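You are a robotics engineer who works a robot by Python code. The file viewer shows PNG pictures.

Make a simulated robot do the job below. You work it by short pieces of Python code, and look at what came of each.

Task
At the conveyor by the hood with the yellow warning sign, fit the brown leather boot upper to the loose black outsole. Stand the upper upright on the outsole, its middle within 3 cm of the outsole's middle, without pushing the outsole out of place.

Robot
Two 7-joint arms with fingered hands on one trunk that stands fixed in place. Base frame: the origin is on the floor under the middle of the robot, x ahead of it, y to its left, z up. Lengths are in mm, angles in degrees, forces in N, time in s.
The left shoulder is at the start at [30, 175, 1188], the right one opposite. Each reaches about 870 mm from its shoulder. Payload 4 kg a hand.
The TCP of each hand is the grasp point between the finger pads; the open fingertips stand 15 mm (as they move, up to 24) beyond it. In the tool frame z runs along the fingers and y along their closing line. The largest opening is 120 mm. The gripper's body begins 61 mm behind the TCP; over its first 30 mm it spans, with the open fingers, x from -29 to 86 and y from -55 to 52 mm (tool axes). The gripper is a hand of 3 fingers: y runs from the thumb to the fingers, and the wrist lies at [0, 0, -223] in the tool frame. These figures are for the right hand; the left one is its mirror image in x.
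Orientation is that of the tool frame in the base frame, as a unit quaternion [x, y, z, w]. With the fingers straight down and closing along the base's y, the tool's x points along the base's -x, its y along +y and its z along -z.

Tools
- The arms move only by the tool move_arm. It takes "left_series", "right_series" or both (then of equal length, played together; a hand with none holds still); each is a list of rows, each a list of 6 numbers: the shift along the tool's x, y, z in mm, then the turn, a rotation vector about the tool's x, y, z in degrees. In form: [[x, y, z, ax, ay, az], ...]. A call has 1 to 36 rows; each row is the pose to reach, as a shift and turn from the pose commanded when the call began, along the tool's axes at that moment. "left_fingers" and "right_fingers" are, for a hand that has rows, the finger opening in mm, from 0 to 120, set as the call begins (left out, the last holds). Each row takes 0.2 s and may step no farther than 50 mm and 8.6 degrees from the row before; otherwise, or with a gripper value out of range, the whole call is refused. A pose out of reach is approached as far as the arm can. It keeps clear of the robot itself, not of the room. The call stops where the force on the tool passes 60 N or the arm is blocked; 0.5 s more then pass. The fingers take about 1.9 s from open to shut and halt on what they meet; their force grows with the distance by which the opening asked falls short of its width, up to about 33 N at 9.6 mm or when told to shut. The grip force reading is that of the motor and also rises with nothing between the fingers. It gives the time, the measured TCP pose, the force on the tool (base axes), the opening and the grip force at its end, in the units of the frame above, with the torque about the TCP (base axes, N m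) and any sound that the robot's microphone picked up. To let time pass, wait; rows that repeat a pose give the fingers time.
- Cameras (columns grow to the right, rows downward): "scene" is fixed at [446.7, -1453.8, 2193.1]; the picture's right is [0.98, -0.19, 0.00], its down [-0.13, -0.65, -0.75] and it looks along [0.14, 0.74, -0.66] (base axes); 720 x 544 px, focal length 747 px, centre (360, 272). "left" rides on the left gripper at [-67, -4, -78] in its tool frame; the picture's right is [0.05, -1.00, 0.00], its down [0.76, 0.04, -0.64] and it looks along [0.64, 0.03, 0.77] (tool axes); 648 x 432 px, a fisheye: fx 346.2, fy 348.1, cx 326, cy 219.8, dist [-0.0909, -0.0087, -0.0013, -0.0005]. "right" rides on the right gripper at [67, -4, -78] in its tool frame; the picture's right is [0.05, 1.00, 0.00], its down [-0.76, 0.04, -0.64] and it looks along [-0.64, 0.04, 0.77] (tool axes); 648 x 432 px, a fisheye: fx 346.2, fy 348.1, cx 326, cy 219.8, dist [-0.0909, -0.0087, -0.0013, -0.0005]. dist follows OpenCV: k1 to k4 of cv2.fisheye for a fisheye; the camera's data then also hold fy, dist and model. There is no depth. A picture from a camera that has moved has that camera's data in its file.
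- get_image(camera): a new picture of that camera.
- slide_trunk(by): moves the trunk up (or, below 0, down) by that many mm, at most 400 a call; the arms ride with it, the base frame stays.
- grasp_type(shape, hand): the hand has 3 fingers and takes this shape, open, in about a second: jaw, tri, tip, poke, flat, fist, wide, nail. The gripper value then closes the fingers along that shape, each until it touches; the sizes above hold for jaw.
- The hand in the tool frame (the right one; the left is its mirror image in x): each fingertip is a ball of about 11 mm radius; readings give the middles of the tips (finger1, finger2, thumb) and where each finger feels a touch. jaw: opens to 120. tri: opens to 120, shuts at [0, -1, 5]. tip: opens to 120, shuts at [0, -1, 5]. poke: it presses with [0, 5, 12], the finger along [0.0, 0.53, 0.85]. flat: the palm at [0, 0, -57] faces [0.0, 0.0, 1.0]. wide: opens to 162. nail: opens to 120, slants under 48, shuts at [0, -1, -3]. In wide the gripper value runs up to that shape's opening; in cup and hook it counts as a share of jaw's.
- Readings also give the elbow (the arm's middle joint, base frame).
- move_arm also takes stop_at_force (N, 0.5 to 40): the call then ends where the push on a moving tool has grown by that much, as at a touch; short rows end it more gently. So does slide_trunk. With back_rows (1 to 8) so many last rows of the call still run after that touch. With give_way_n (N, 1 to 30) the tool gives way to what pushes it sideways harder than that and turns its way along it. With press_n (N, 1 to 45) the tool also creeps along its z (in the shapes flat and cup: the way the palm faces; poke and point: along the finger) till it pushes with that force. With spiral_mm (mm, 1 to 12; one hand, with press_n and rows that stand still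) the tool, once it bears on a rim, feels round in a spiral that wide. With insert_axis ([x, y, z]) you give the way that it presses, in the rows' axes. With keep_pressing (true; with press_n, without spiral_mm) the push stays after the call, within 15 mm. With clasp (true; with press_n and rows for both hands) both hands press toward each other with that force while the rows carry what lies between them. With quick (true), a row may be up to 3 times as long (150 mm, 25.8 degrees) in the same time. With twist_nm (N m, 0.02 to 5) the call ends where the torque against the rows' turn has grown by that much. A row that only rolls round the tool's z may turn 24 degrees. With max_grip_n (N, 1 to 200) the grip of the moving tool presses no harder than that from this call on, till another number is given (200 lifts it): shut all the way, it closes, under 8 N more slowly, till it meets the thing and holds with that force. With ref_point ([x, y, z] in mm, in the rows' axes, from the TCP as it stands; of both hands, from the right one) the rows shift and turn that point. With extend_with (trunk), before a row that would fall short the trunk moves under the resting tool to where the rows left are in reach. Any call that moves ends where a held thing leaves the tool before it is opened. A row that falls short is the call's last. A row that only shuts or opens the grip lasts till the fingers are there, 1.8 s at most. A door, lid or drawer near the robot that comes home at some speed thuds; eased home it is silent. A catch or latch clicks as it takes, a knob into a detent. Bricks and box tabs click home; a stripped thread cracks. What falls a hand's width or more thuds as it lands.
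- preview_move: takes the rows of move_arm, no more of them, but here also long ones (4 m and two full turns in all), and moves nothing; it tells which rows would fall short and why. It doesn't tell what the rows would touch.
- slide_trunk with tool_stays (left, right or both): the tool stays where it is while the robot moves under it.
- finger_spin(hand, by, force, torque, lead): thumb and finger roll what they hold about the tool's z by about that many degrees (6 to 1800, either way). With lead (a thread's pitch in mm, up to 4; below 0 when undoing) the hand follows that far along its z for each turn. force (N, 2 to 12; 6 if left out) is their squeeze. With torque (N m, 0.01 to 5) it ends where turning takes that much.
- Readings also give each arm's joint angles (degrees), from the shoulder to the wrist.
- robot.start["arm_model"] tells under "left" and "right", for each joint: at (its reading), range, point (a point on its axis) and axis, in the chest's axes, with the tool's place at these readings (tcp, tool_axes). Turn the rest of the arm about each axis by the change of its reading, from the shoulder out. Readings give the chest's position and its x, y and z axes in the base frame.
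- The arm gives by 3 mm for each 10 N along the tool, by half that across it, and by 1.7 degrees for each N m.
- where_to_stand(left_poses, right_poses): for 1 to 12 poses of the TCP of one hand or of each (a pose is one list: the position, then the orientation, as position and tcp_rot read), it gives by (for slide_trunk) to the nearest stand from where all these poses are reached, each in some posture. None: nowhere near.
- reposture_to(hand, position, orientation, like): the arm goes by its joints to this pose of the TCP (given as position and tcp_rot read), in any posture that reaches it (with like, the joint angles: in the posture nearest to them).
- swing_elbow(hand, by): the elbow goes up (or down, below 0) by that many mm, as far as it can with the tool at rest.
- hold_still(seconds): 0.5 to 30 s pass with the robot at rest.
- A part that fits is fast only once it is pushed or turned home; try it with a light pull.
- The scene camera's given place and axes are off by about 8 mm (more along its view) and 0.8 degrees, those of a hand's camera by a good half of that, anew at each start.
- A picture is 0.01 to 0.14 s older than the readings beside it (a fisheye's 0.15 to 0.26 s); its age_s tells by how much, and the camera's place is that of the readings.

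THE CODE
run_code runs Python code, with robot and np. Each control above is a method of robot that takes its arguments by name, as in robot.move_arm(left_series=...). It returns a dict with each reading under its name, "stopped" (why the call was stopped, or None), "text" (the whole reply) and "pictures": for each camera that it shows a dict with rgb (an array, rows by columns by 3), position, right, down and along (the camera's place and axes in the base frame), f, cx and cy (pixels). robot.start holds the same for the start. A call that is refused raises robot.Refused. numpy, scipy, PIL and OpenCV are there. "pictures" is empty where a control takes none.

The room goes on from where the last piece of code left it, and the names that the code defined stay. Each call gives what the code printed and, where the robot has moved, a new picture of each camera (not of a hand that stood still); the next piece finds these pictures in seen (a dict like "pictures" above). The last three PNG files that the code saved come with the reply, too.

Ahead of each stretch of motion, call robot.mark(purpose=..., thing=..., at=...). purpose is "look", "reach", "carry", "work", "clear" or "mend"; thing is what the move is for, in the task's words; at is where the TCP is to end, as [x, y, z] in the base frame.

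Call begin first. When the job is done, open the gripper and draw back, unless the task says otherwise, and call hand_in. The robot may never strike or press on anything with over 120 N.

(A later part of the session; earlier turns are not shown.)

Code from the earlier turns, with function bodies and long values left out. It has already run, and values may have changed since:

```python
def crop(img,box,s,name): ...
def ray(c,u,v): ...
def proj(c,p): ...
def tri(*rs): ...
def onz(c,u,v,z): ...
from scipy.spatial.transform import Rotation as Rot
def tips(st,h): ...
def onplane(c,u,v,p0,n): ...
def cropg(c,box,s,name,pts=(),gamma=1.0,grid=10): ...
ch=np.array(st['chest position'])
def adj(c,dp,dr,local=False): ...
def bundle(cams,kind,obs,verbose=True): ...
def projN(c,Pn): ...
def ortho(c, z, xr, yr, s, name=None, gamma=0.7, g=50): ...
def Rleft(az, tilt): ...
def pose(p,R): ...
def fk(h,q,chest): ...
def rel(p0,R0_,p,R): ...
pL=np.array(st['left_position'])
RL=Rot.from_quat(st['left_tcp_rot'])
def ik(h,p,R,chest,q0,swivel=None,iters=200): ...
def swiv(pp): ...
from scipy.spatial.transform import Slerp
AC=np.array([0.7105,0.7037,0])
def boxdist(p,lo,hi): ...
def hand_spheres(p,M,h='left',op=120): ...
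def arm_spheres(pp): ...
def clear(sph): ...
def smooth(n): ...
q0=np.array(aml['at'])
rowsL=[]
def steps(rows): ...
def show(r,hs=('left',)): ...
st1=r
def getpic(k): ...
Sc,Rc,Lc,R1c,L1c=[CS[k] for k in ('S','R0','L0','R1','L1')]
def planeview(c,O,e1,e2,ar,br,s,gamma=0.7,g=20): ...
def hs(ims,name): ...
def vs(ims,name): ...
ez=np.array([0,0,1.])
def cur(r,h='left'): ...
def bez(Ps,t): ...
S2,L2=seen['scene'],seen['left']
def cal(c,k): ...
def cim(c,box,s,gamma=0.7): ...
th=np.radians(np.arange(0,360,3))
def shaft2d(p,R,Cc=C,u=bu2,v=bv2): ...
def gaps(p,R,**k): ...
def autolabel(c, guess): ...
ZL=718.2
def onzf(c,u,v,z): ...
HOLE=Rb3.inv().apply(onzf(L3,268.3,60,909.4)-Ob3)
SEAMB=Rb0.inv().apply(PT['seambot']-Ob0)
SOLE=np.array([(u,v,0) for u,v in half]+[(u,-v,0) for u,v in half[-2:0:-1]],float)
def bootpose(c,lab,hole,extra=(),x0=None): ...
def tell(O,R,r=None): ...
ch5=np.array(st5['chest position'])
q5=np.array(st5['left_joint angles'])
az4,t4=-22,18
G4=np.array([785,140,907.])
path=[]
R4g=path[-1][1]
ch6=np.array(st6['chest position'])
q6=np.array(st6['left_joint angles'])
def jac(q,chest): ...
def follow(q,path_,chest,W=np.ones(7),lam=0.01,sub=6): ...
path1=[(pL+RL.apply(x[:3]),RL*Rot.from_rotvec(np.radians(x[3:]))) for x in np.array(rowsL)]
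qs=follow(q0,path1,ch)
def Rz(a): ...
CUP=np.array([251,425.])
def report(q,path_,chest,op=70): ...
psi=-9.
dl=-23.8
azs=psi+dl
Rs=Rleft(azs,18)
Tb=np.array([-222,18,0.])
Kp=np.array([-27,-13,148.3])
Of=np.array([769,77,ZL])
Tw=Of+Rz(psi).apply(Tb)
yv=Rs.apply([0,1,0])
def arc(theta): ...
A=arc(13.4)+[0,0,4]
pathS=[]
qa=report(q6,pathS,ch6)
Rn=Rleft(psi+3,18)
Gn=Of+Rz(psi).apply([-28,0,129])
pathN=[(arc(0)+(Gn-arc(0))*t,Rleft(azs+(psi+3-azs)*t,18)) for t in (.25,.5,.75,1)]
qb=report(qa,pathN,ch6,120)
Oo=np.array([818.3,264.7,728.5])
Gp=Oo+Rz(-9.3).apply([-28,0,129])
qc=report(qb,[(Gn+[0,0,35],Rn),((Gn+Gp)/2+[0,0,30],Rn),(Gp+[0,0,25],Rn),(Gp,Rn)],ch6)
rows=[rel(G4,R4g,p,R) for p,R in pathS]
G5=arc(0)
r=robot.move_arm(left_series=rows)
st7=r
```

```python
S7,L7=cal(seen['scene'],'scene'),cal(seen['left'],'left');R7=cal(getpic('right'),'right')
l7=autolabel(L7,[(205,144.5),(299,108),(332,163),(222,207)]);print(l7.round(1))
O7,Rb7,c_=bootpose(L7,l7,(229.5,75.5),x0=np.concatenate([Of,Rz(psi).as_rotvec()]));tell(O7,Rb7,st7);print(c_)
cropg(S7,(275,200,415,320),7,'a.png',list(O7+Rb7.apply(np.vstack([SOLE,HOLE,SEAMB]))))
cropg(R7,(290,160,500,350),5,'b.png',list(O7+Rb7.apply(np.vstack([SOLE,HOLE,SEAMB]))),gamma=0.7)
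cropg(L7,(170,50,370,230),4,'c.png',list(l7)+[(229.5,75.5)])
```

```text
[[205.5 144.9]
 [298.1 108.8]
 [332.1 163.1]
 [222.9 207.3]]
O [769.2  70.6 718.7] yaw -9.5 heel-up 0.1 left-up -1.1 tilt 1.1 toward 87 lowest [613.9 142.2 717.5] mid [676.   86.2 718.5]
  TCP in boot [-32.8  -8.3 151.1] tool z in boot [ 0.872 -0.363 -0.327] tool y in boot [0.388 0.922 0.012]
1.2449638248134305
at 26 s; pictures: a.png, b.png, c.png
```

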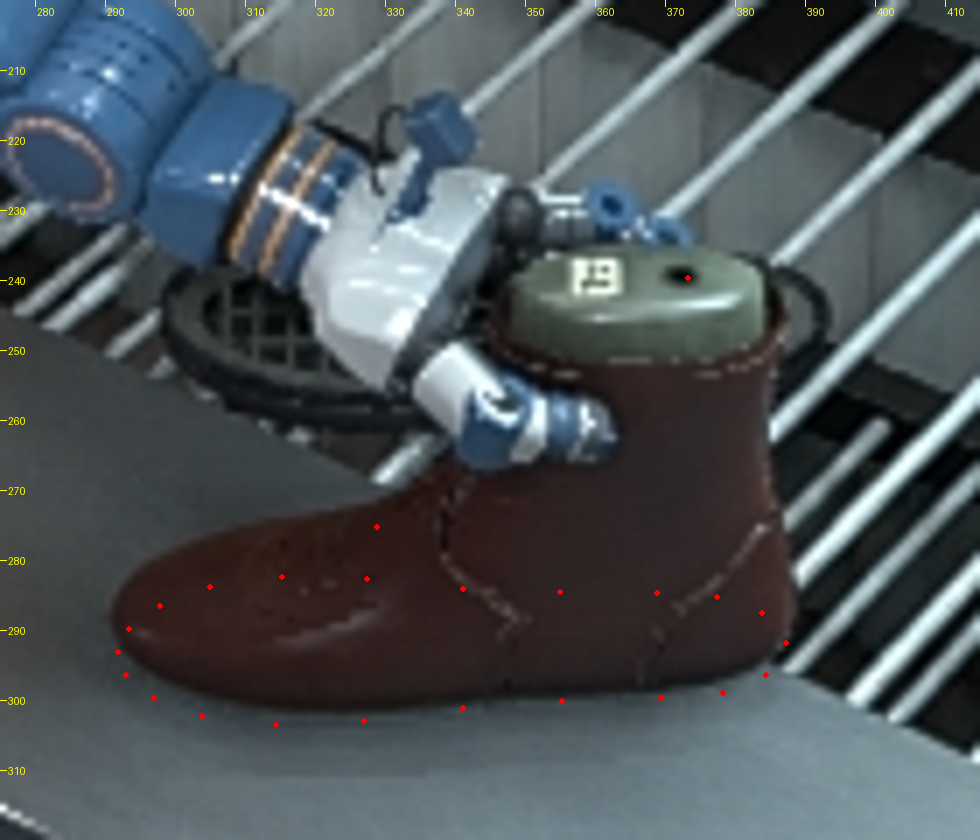

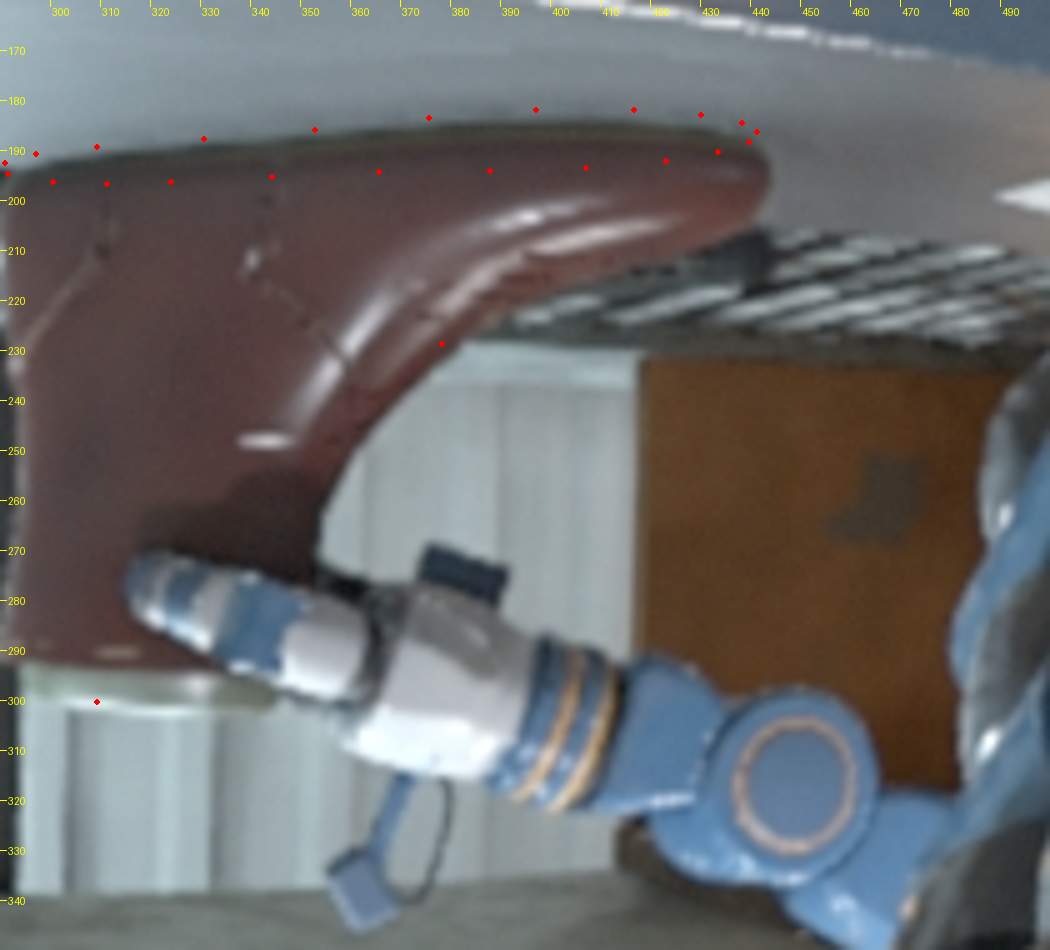

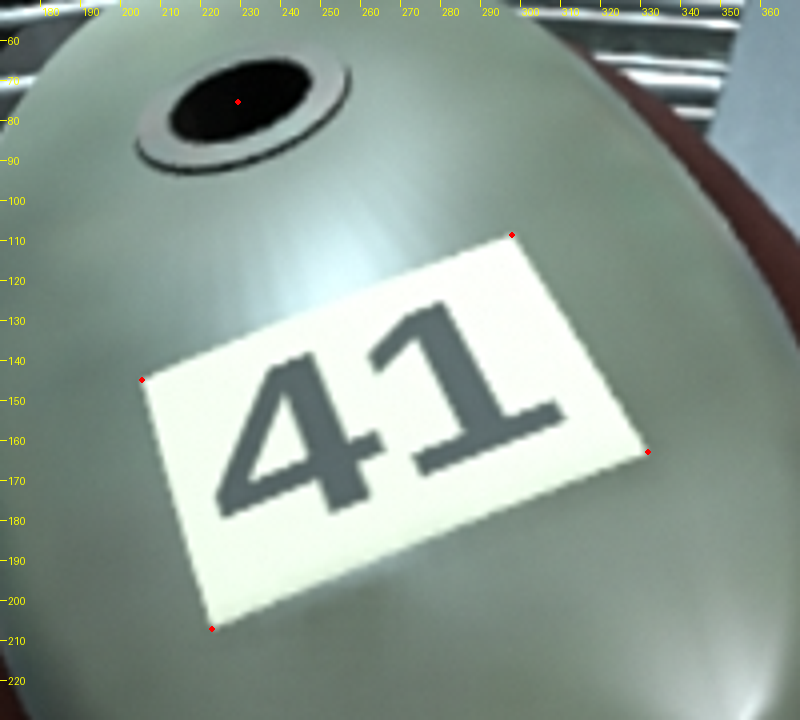

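```python
ch7=np.array(st7['chest position']);q7=np.array(st7['left_joint angles']);p7,Rh7=cur(st7)
hh=tri(ray(S7,372.2,239.3),ray(L7,229.5,75.5));print('hole',hh,'model',O7+Rb7.apply(HOLE))
Ob=np.array([768.2,71.6,ZL]);yb=-9.5;tn=14;dn=3
Kn=np.array([-22,0,133.]);Gn=Ob+Rz(yb).apply(Kn);Rn=Rleft(yb+dn,tn)
K0=Rz(yb).inv().apply(G5-Ob);print(K0)
pathN=[(G5,Rs)]
for t,ta in ((.15,0),(.42,.03),(.72,.2),(.93,.5),(1,.8),(1,1)):
    K=K0+(Kn-K0)*np.array([ta,t,t]);pathN.append((Ob+Rz(yb).apply(K),Rleft(azs+(yb+dn-azs)*t,18+(tn-18)*t)))
# hull of the shaft, a little generous
H=[]
for h_ in range(100,176,3):
    f=np.interp(h_,[100,174],[-90,-75]);b_=39
    H.append(np.c_[(f+b_)/2+(b_-f)/2*np.cos(th),32*np.sin(th),np.full_like(th,h_)])
H=np.vstack(H)
def gap3(p,R,O,Rb,op):
    s=R.inv().apply(O+Rb.apply(H)-p);w=op/2+10.5
    d={n:round(float(np.linalg.norm(s-c,axis=1).min()-rr),1) for n,c,rr in (('tb',(0,-40,-54),14),('fbU',(-15,40,-54),14),('fbL',(15,40,-54),14),('fU',(-15,w,5),11),('fL',(15,w,5),11),('t',(0,-w,3),11))}
    m=np.abs(s[:,0])<23;d['palm']=round(s[m,2].min()+61,1);return d
for p,R in pathN: print(gap3(p,R,Ob,Rz(yb),112))
qb=report(q7,pathN,ch7,112)
Gp=Oo+Rz(-9.3).apply(Kn)
print('carry');qc=report(qb,[(Gn+[0,0,35],Rn),((Gn+Gp)/2+[0,0,30],Rn),(Gp+[0,0,22],Rn),(Gp,Rn)],ch7)
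rowsN=[rel(G5,Rs,p,R) for p,R in pathN];print(steps(rowsN))
eo=np.array([np.cos(np.radians(-9.3)),np.sin(np.radians(-9.3)),0]);evo=np.array([-eo[1],eo[0],0])
vs([planeview(R1c,np.array([725,280,0])+evo*v_,eo,ez,(-170,170),(685,770),3.2,gamma=0.55,g=20) for v_ in (0,-38)],'a.png')
```

```text
hole (array([766.4,  75. , 911.3]), [0.3, 0.3]) model [769.19777121  74.31303218 909.85917463]
[-30.48173322  -6.27239661 149.53606798]
{'tb': 9.2, 'fbU': 10.3, 'fbL': 14.9, 'fU': 10.4, 'fL': 13.0, 't': 29.3, 'palm': np.float64(10.5)}
{'tb': 9.7, 'fbU': 10.4, 'fbL': 14.7, 'fU': 12.9, 'fL': 15.1, 't': 28.9, 'palm': np.float64(9.9)}
{'tb': 10.3, 'fbU': 10.7, 'fbL': 13.8, 'fU': 17.1, 'fL': 18.4, 't': 27.6, 'palm': np.float64(8.8)}
{'tb': 10.3, 'fbU': 9.6, 'fbL': 11.5, 'fU': 21.0, 'fL': 21.5, 't': 25.6, 'palm': np.float64(7.0)}
{'tb': 9.7, 'fbU': 7.5, 'fbL': 8.5, 'fU': 23.3, 'fL': 23.1, 't': 23.9, 'palm': np.float64(4.2)}
{'tb': 8.7, 'fbU': 5.8, 'fbL': 6.5, 'fU': 23.9, 'fL': 23.5, 't': 23.3, 'palm': np.float64(1.6)}
{'tb': 8.0, 'fbU': 4.8, 'fbL': 5.6, 'fU': 23.9, 'fL': 23.5, 't': 23.4, 'palm': np.float64(-0.1)}
[737.  70. 868.] sw 40 [ 17  53  25  83 -59 -14  99] hand [89, 187] arm [52, 74] cup 94
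[737.  71. 865.] sw 32 [ 10  51  15  85 -44 -20  92] hand [92, 193] arm [65, 96] cup 121
[738.  73. 861.] sw 23 [  1  50   4  88 -24 -27  84] hand [99, 208] arm [89, 129] cup 154
[740.  75. 856.] sw 17 [ -7  52  -4  90  -7 -33  77] hand [107, 230] arm [113, 162] cup 181
[742.  75. 852.] sw 14 [-11  53  -8  90   4 -37  73] hand [112, 247] arm [128, 179] cup 197
[745.  76. 851.] sw 13 [-13  54  -9  89   7 -37  72] hand [114, 254] arm [133, 184] cup 202
[747.  75. 851.] sw 13 [-13  55  -9  89   7 -37  72] hand [114, 255] arm [133, 184] cup 201
carry
[747.  75. 886.] sw 12 [-15  51 -10  89   9 -34  71] hand [80, 255] arm [130, 193] cup 211
[772. 172. 886.] sw 17 [  0  49  -4  83  -8 -28  79] hand [74, 177] arm [68, 115] cup 157
[797. 268. 884.] sw 26 [ 16  52   9  71 -32 -19  90] hand [76, 120] arm [25, 37] cup 90
[797. 268. 862.] sw 26 [ 17  55   8  71 -31 -21  89] hand [98, 120] arm [31, 35] cup 81
(np.float64(5.5), np.float64(8.0))
at 26 s; pictures: a.png
```

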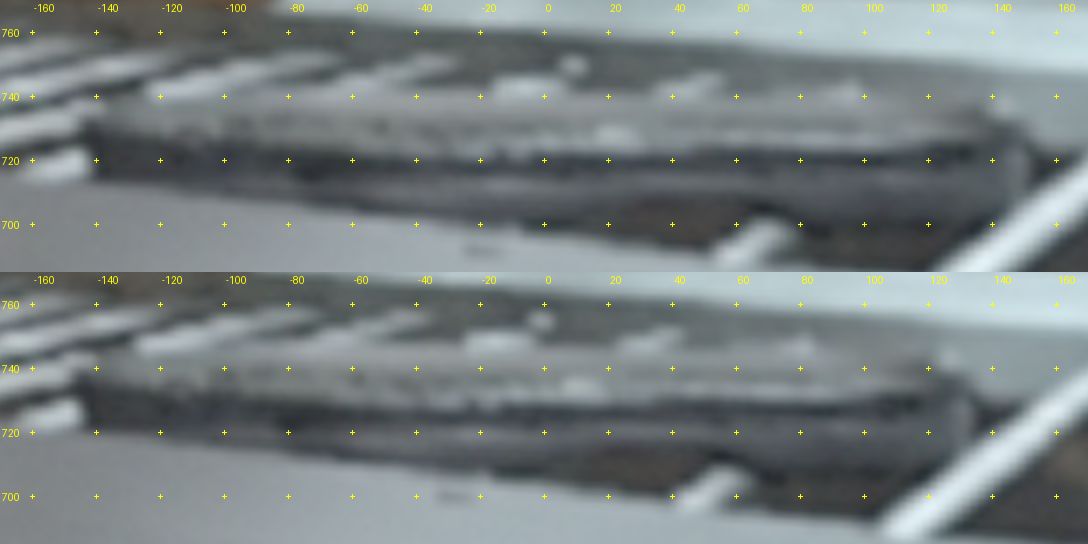

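```python
dn=2;Rn=Rleft(yb+dn,tn)
pathN=[(G5,Rs)]
for t,ta in ((.15,0),(.42,.03),(.72,.2),(.93,.5),(1,.8),(1,1)):
    K=K0+(Kn-K0)*np.array([ta,t,t]);pathN.append((Ob+Rz(yb).apply(K),Rleft(azs+(yb+dn-azs)*t,18+(tn-18)*t)))
rowsN=[rel(G5,Rs,p,R) for p,R in pathN];rowsN[0]=[0]*6
robot.mark(purpose='mend',thing='brown leather boot upper',at=[float(v) for v in Gn.round()])
r=robot.move_arm(left_series=rowsN,left_fingers=110);show(r);print(r.get('left_touch'));st8=r
```

```text
stopped None clock 29.6
left [744.3, 76.5, 850.1] az -7.5 tilt 13.7 roll -0.2 F [0.1, 0.0, 0.2] T [0.02, -0.01, 0.03] open 110.5 grip 0.0
  q [-11.3, 53.9, -7.4, 89.2, 5.0, -37.1, 72.7] elbow [317.7, 184.2, 1113.4] tips [[-15.1, 65.6, 5.2], [15.3, 66.3, 5.3], [0.2, -67.2, 3.7]]
chest [1.2, 1.0, 938.5]
None
at 30 s; pictures: scene, left
```

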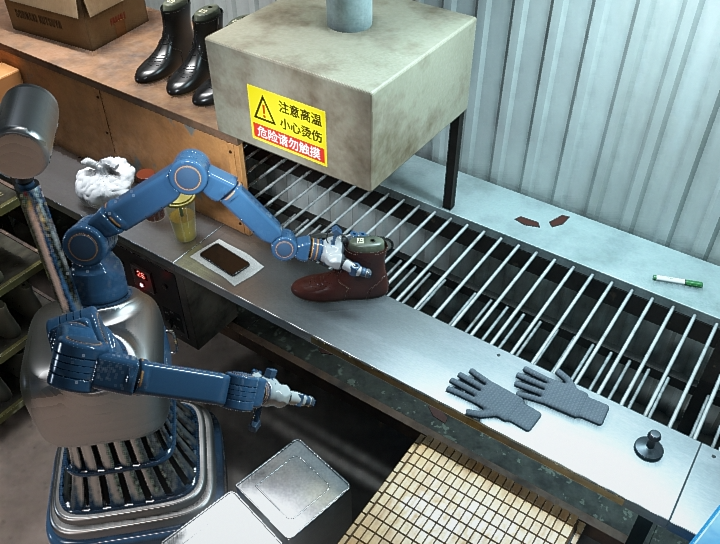

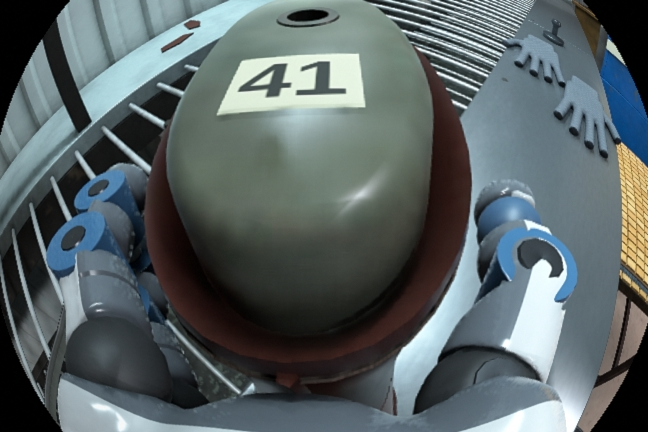

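```python
S8,L8=cal(seen['scene'],'scene'),cal(seen['left'],'left');R8=cal(getpic('right'),'right')
l8=autolabel(L8,[(241,59),(359,53),(366,107),(217,115)]);print(l8.round(1))
O8,Rb8,c_=bootpose(L8,l8,(308,16),x0=np.concatenate([Of,Rz(psi).as_rotvec()]));tell(O8,Rb8,st8);print(c_)
p8,Rh8=cur(st8)
for nm,uv,z in (('collar rim front',(300,368),893),('seam',(287,378),889)):
    w=onzf(L8,*uv,z);print(nm,Rb8.inv().apply(w-O8).round(1),Rh8.inv().apply(w-p8).round(1))
cropg(R8,(310,240,400,330),10,'b.png',[p8+Rh8.apply(v) for v in ((-22,0,-61),(22,0,-61),(-22,-50,-61),(22,-50,-61))]+[O8+Rb8.apply([-75,0,174])],gamma=0.7)
cropg(S8,(315,220,395,290),10,'a.png',[p8+Rh8.apply(v) for v in ((-22,0,-61),(-22,40,-61),(-22,-40,-61))]+[O8+Rb8.apply([-75,0,174])],gamma=0.7)
cropg(L8,(180,300,440,432),4,'c.png',[p8+Rh8.apply(v) for v in ((-22,0,-61),(-26,0,-61),(-29,0,-57))]+[O8+Rb8.apply([-75,0,174])],gamma=0.7)
```

```text
[[242.1  60.5]
 [358.6  53.7]
 [365.5 107.5]
 [216.3 115.1]]
O [768.9  73.  719.4] yaw -9.7 heel-up 0.1 left-up -0.1 tilt 0.1 toward 119 lowest [561.7 136.9 719.2] mid [675.7  89.  719.3]
  TCP in boot [-24.7  -0.9 130.7] tool z in boot [ 0.97   0.037 -0.238] tool y in boot [-0.039  0.999 -0.003]
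0.49710669781073874
collar rim front [-74.1  -2.1 173.6] [-29.9   0.5 -58.2]
seam [-75.    0.2 169.6] [-25.9   2.9 -58.1]
at 30 s; pictures: b.png, a.png, c.png
```

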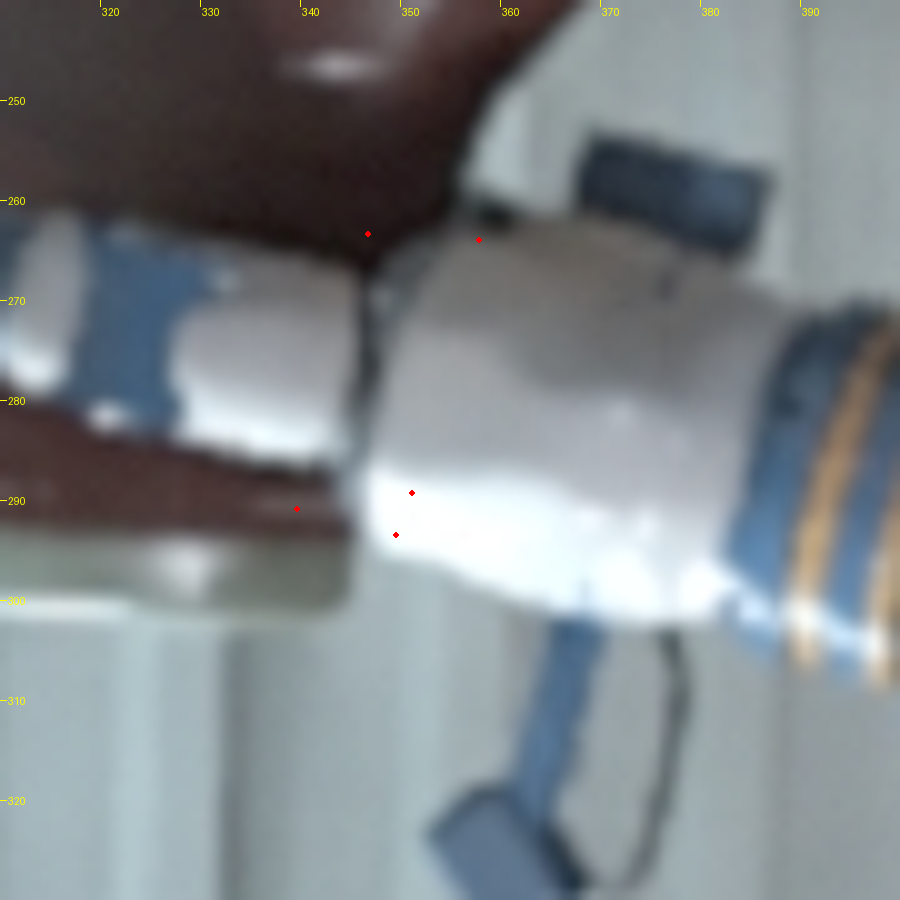

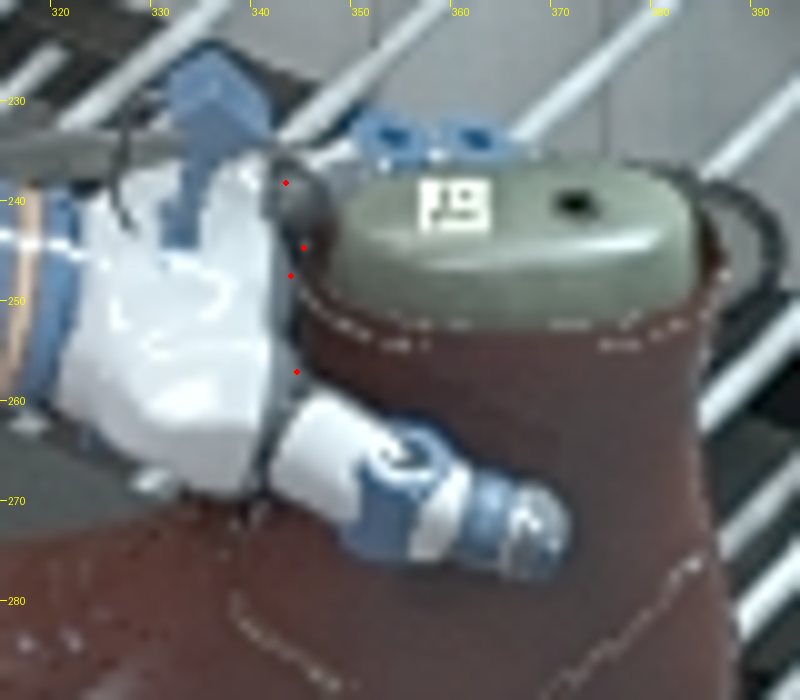

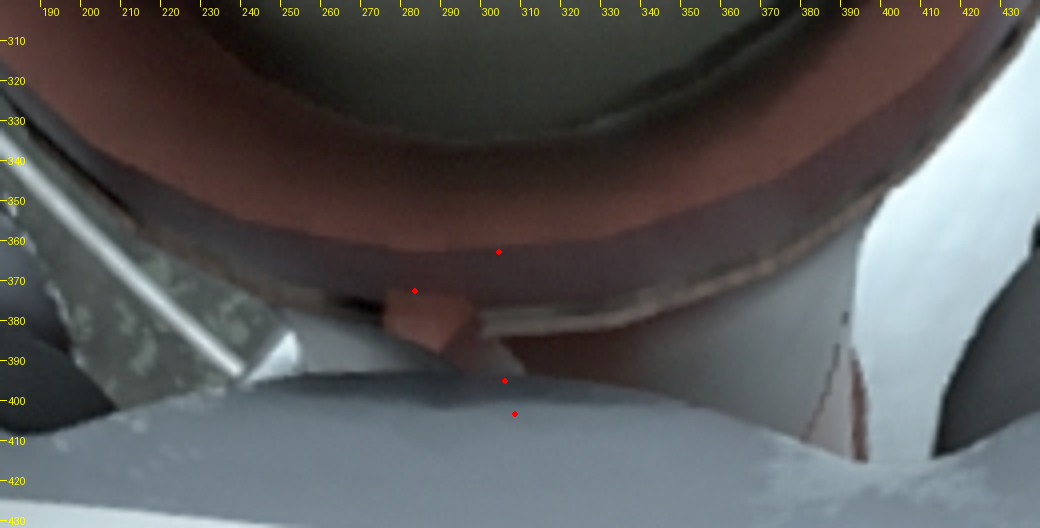

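```python
G6=Gn+Rz(yb).apply([4,0,0]);row=rel(Gn,Rn,G6,Rn)
robot.mark(purpose='reach',thing='brown leather boot upper',at=[float(v) for v in G6.round()])
r=robot.move_arm(left_series=[row]*8,left_fingers=0);show(r);print(r.get('left_touch'),r.get('left_mean force'));st9=r
```

```text
stopped None clock 31.7
left [749.0, 73.9, 851.1] az -7.5 tilt 13.6 roll -0.2 F [-2.5, 1.6, 0.5] T [-0.03, -0.01, 0.01] open 65.3 grip 0.1
  q [-11.2, 54.5, -7.4, 88.0, 5.0, -36.5, 72.6] elbow [318.4, 181.6, 1111.2] tips [[-14.7, 39.1, 5.2], [14.4, 42.1, 4.8], [0.0, -47.1, 4.0]]
chest [1.0, 0.1, 938.2]
[[-15.0, 30.1, 3.1], None, None] [-2.61, 0.46, 0.5]
at 32 s; pictures: scene, left
```

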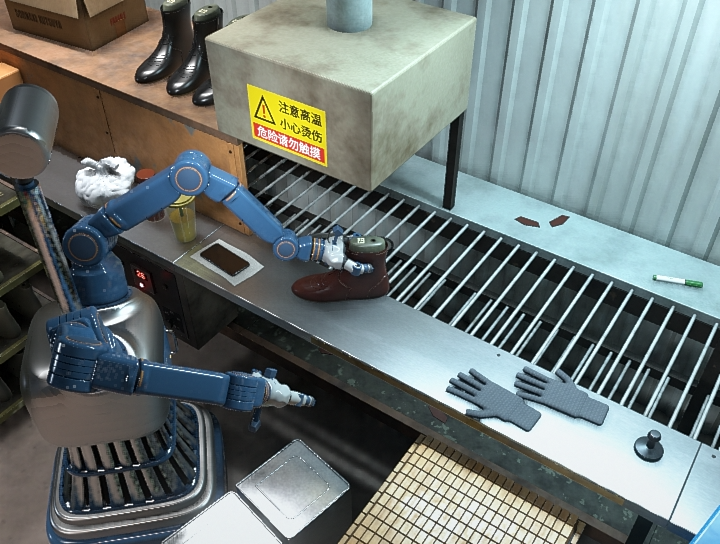

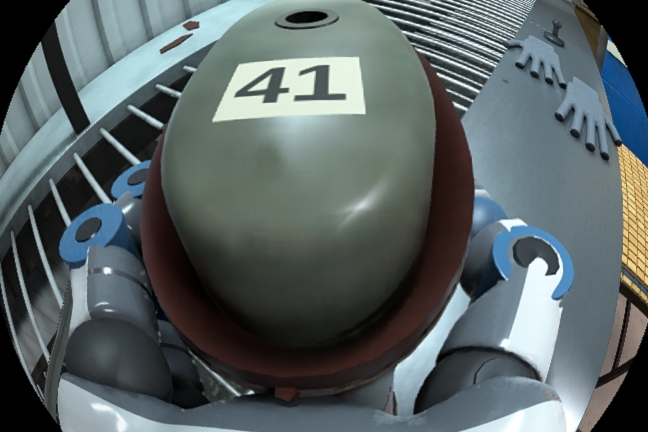

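```python
r=robot.move_arm(left_series=[[0]*6],left_fingers=0);show(r);print(r.get('left_touch'),r.get('left_mean force'));st10=r
```

```text
stopped None clock 32.6
left [749.4, 73.5, 851.0] az -7.5 tilt 13.7 roll -0.2 F [-0.8, -0.2, 0.3] T [-0.05, 0.0, -0.1] open 55.6 grip 32.7
  q [-11.2, 54.6, -7.3, 87.9, 4.9, -36.4, 72.6] elbow [318.4, 181.6, 1111.2] tips [[-14.3, 37.9, 4.6], [14.8, 36.4, 5.6], [-0.3, -41.0, 2.7]]
chest [1.2, 0.1, 938.2]
[[-14.9, 30.2, 2.5], [13.9, 28.7, 4.1], [-1.4, -33.2, 2.8]] [-2.35, 0.16, 0.28]
at 33 s; pictures: scene, left
```

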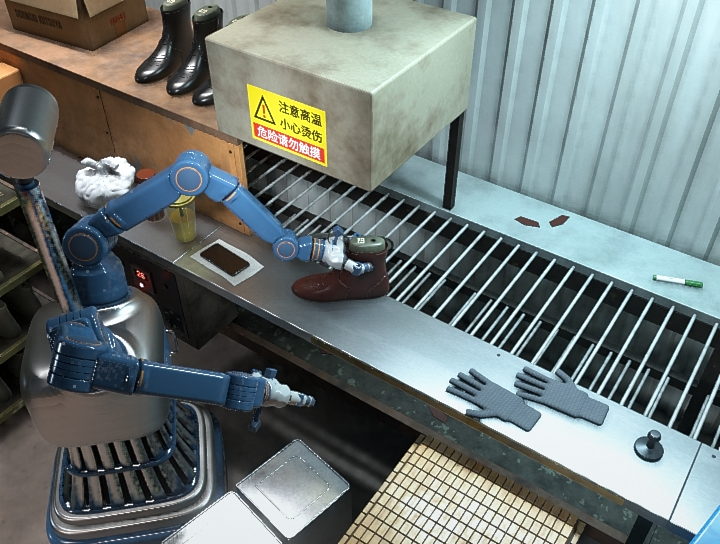

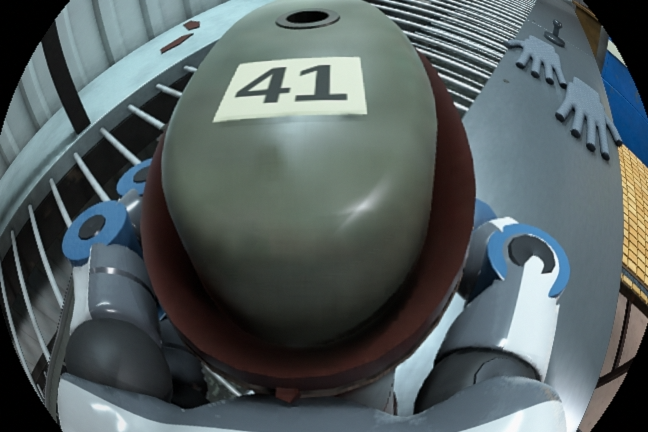

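```python
G7=G6+[13,48,36]
pathL=[(bez([G6,G6+[0,0,28],G7-[7,26,0],G7],t),Rn) for t in (0.1,0.27,0.48,0.7,0.88,1)]
rows=[rel(G6,Rn,p,R) for p,R in pathL];print(steps(rows))
robot.mark(purpose='carry',thing='brown leather boot upper',at=[float(v) for v in G7.round()])
r=robot.move_arm(left_series=rows);show(r);print(r.get('left_touch'));st11=r
S11,L11=cal(getpic('scene'),'scene'),cal(getpic('left'),'left');R11=cal(getpic('right'),'right')
cropg(R11,(280,160,500,350),5,'b.png',gamma=0.7)
```

```text
(np.float64(14.6), np.float64(0.0))
stopped None clock 34.3
left [763.3, 122.6, 887.0] az -7.5 tilt 14.1 roll -0.1 F [-0.2, 0.6, -9.4] T [-0.05, -0.38, 0.02] open 55.3 grip 32.7
  q [-5.9, 49.7, -5.0, 85.7, -1.1, -29.6, 74.2] elbow [306.4, 214.9, 1122.2] tips [[-13.8, 37.9, 4.0], [15.5, 35.7, 4.9], [-0.3, -41.0, 2.7]]
chest [-0.7, 0.4, 937.8]
[[-14.5, 29.9, 2.9], [16.4, 28.3, 3.8], [-1.2, -33.0, 2.4]]
at 34 s; pictures: scene, left, b.png
```

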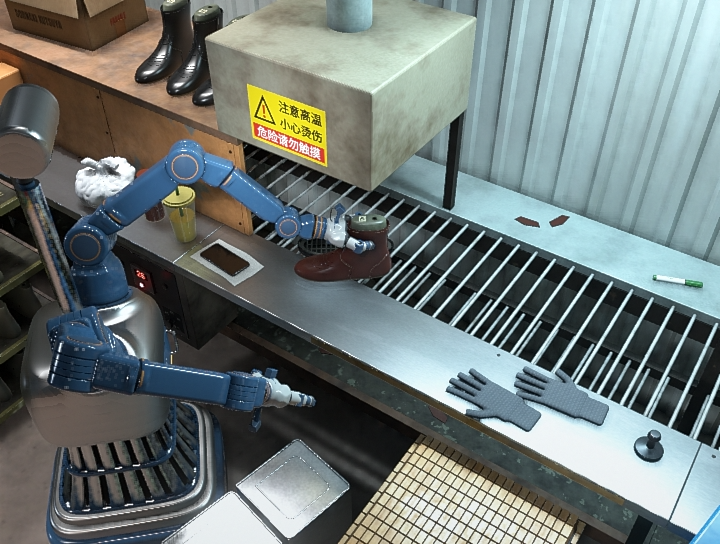

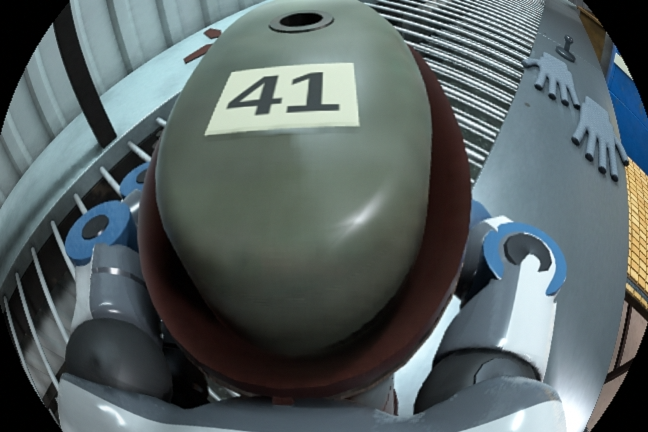

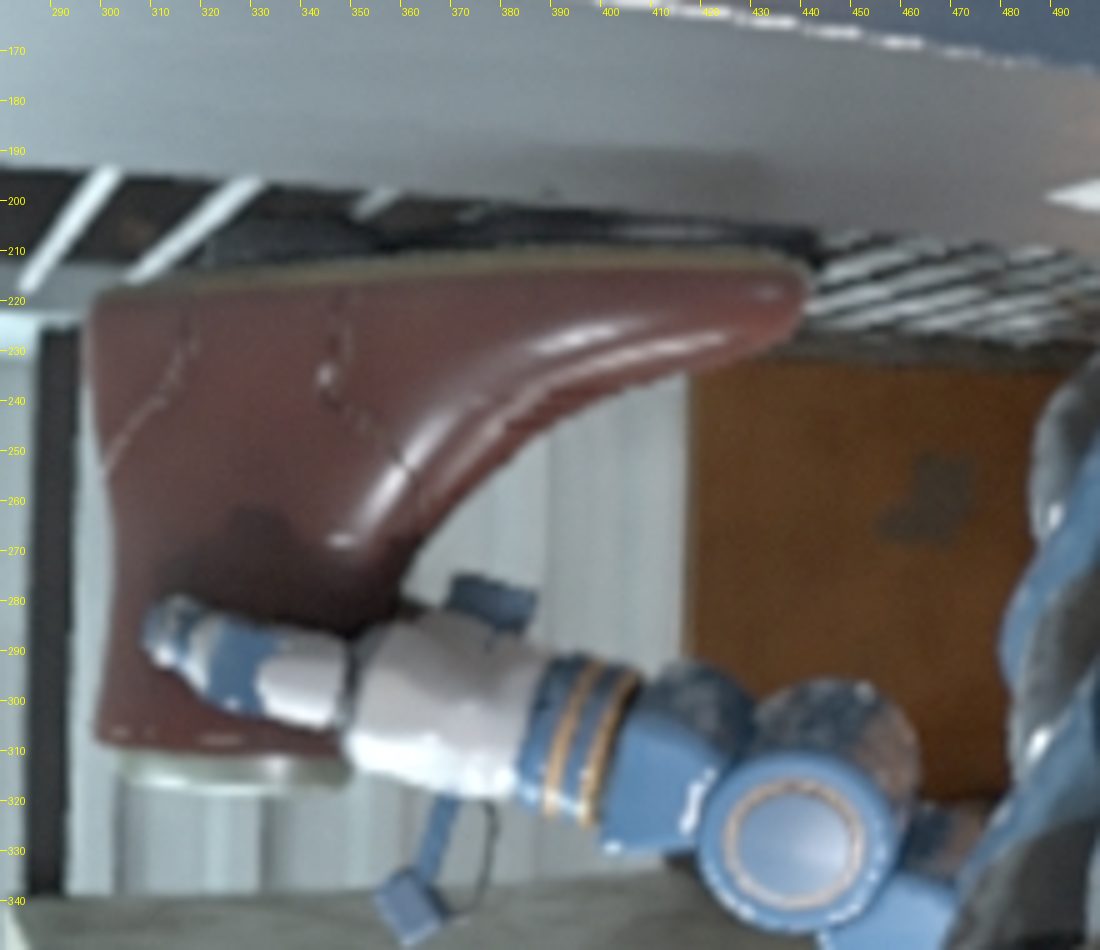

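```python
l11=autolabel(L11,[(231,71),(353,63),(359,126),(204,135)]);print(l11.round(1))
O11,Rb11,c_=bootpose(L11,l11,(301,20),x0=np.concatenate([Of+[13,48,36],Rz(psi).as_rotvec()]));tell(O11,Rb11,st11);print(c_)
cropg(S11,(275,190,415,300),7,'a.png',list(O11+Rb11.apply(np.vstack([SOLE,HOLE,SEAMB]))))
# same-scale views: outsole from above (first picture), boot on the ledge from the side
i1=planeview(Sc,np.array([725,280,731]),eo,evo,(-170,170),(-80,80),3.2,gamma=0.6)
i2=planeview(cal(S2,'scene'),np.array([725,280,731]),eo,evo,(-170,170),(-80,80),3.2,gamma=0.6)
vs([i1,i2],'b.png')
vs([planeview(c,O11*[1,1,0],Rb11.apply([1,0,0])*[1,1,0],ez,(-260,70),(720,860),3.2,gamma=0.6) for c in (S11,R11)],'c.png')
```

```text
[[231.7  71.9]
 [353.3  62.9]
 [359.5 125.8]
 [204.1 135.8]]
O [786.4 119.  755. ] yaw -9.3 heel-up 1.0 left-up -0.7 tilt 1.3 toward 136 lowest [564.7 169.5 750.8] mid [693.2 134.3 753.3]
  TCP in boot [-21.   -1.8 132.3] tool z in boot [ 0.965  0.033 -0.26 ] tool y in boot [-0.031  0.999  0.011]
1.5378731312014775
at 34 s; pictures: a.png, b.png, c.png
```

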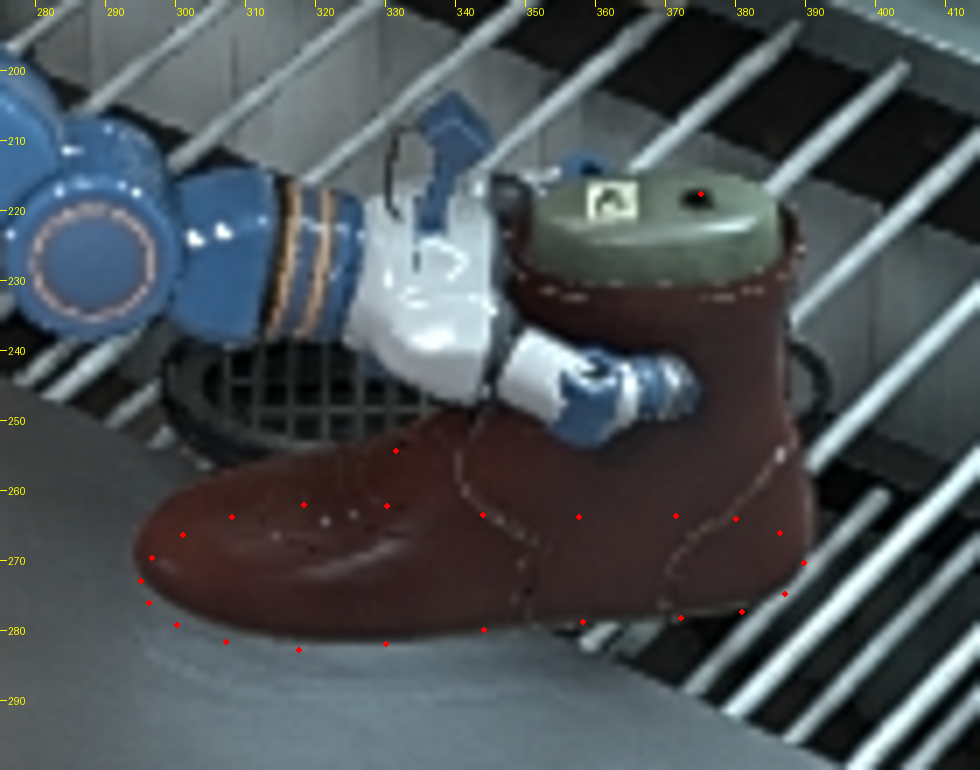

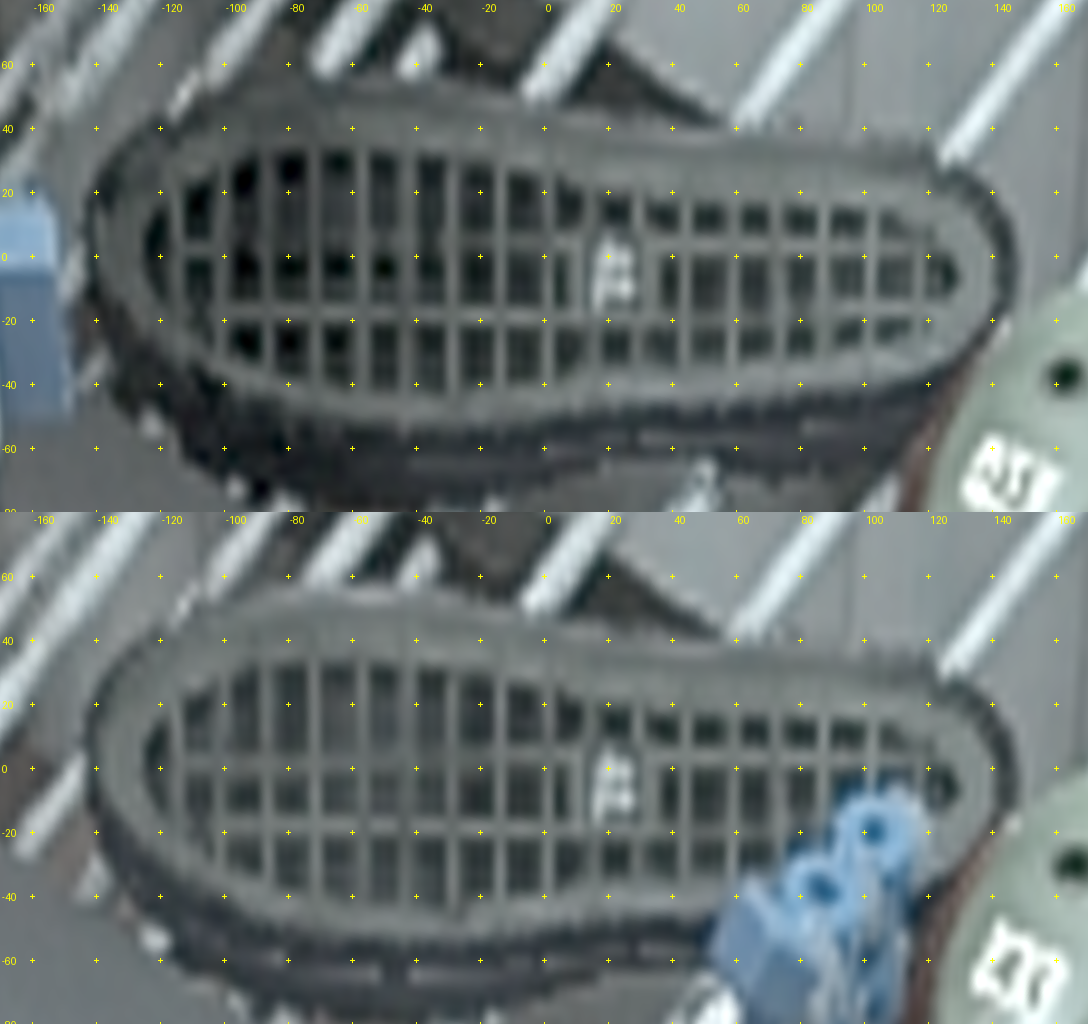

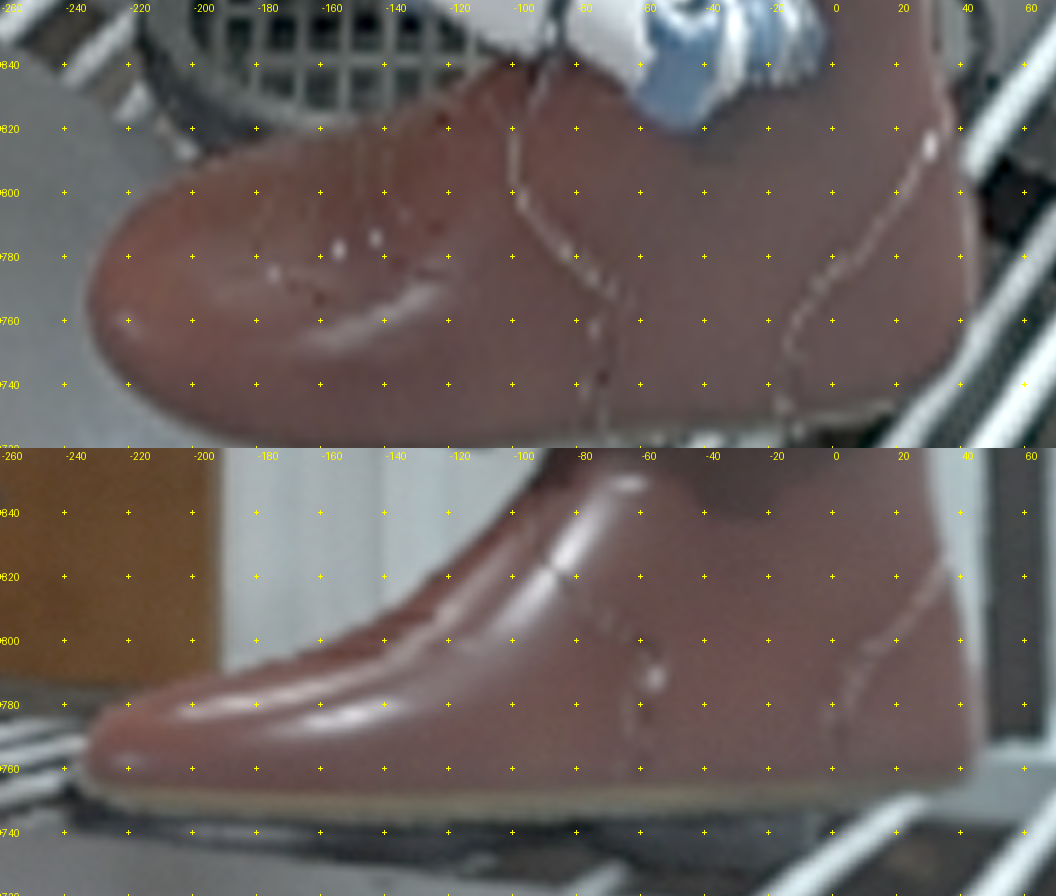

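```python
p11,Rh11=cur(st11);ch11=np.array(st11['chest position']);q11=np.array(st11['left_joint angles'])
OT=np.array([819.6,260.5,728.7]);RT=Rz(-9.3)
dR=RT*Rb11.inv();print(np.degrees(dR.as_rotvec()))
def target(Oz): 
    p=OT*[1,1,0]+[0,0,Oz]+dR.apply(p11-O11)
    return p+(G7-p11),dR*Rn
G8,R8g=target(743);print(G8,G7-p11)
sl=Slerp([0,1],Rot.concatenate([Rn,R8g]))
pathC=[]
for t in (0.06,0.18,0.34,0.52,0.69,0.83,0.94,1):
    p=G7+(G8-G7)*np.array([t,t,t**2]);pathC.append((p,sl(min(1,2*t))))
qc=report(q11,pathC+[target(728.7)],ch11)
rows=[rel(G7,Rn,p,R) for p,R in pathC];print(steps(rows),robot.preview_move(left_series=rows)['text'])
```

```text
[ 0.87175205  0.89785969 -0.00207123]
[798.69936487 262.04402949 875.5465969 ] [ 0.14685917 -0.02914309  0.2       ]
[766. 131. 887.] sw 17 [ -5  50  -5  84  -2 -29  75] hand [73, 207] arm [88, 142] cup 173
[770. 148. 887.] sw 17 [ -2  50  -3  83  -5 -27  76] hand [73, 194] arm [78, 129] cup 164
[775. 170. 886.] sw 19 [  1  50  -2  81 -10 -25  78] hand [73, 178] arm [66, 111] cup 150
[782. 195. 884.] sw 21 [  5  50   1  78 -15 -23  80] hand [75, 161] arm [54, 91] cup 134
[788. 219. 882.] sw 23 [  9  51   4  76 -20 -21  82] hand [77, 147] arm [44, 71] cup 117
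[793. 238. 879.] sw 26 [ 13  52   7  73 -25 -19  84] hand [80, 137] arm [35, 55] cup 101
[797. 254. 877.] sw 28 [ 16  53  10  70 -29 -17  86] hand [82, 128] arm [30, 42] cup 87
[799. 262. 876.] sw 30 [ 18  54  12  69 -32 -16  86] hand [83, 124] arm [27, 35] cup 80
[799. 262. 861.] sw 29 [ 18  55  12  69 -32 -18  86] hand [98, 124] arm [32, 34] cup 74
(np.float64(26.0), np.float64(0.4)) every row is in reach
left fingertips at the last pose, as now bent (base frame): [[810.0, 300.0, 888.0], [803.0, 299.0, 859.0], [795.0, 222.0, 874.0]]
at 34 s; pictures: scene
```

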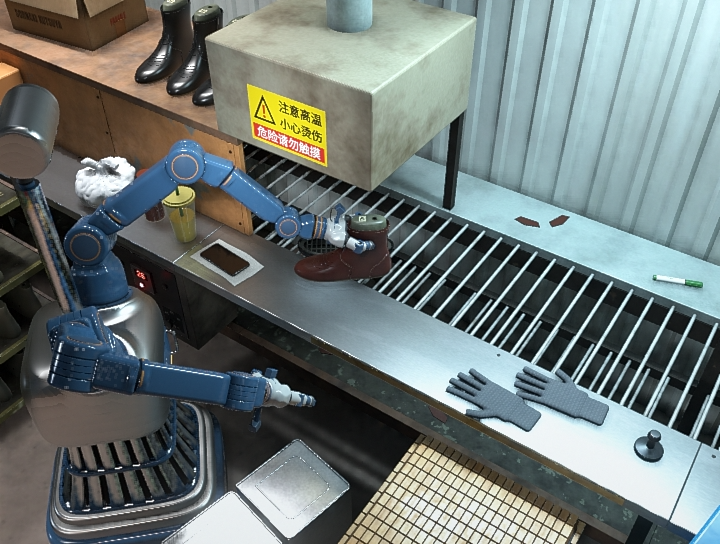

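```python
G8,R8g=target(745.5)
pathC=[]
for t in (0.06,0.18,0.34,0.52,0.69,0.83,0.94,1):
    p=G7+(G8-G7)*np.array([t,t,t**2]);pathC.append((p,sl(min(1,2*t))))
rows=[rel(G7,Rn,p,R) for p,R in pathC]
robot.mark(purpose='carry',thing='brown leather boot upper',at=[799,262,861])
r=robot.move_arm(left_series=rows);show(r);print(r.get('left_touch'));st12=r
S12,L12=cal(getpic('scene'),'scene'),cal(getpic('left'),'left');R12=cal(getpic('right'),'right')
l12=autolabel(L12,l11);print(l12.round(1))
O12,Rb12,c_=bootpose(L12,l12,np.array((301,20))+0.5*(l12[:2]-l11[:2]).mean(0),x0=np.concatenate([OT+[0,0,17],RT.as_rotvec()]));tell(O12,Rb12,st12);print(c_)
cropg(S12,(270,150,420,280),7,'a.png',gamma=0.7)
cropg(R12,(300,180,520,350),5,'b.png',gamma=0.65)
```

```text
stopped None clock 37.1
left [798.3, 262.9, 878.1] az -7.2 tilt 14.8 roll 0.4 F [0.2, -0.5, -9.7] T [0.0, -0.38, 0.04] open 55.3 grip 33.1
  q [16.8, 52.9, 10.4, 70.3, -32.7, -17.1, 88.8] elbow [303.8, 303.8, 1072.4] tips [[-14.9, 38.2, 3.7], [15.5, 35.7, 4.9], [-0.3, -41.0, 2.7]]
chest [0.6, 0.3, 937.7]
[[-15.2, 30.6, 3.2], [15.1, 27.7, 4.1], [-1.2, -33.4, 2.7]]
[[233.9  70.7]
 [356.1  62.8]
 [362.5 127.2]
 [206.1 135.3]]
O [818.8 260.6 743.4] yaw -9.5 heel-up 0.4 left-up 0.5 tilt 0.6 toward -137 lowest [602.2 268.4 741.8] mid [725.6 276.1 742.8]
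  TCP in boot [-19.8   0.  134.9] tool z in boot [ 0.964  0.036 -0.263] tool y in boot [-0.038  0.999 -0.   ]
5.06990669345313
at 37 s; pictures: scene, left, a.png, b.png
```

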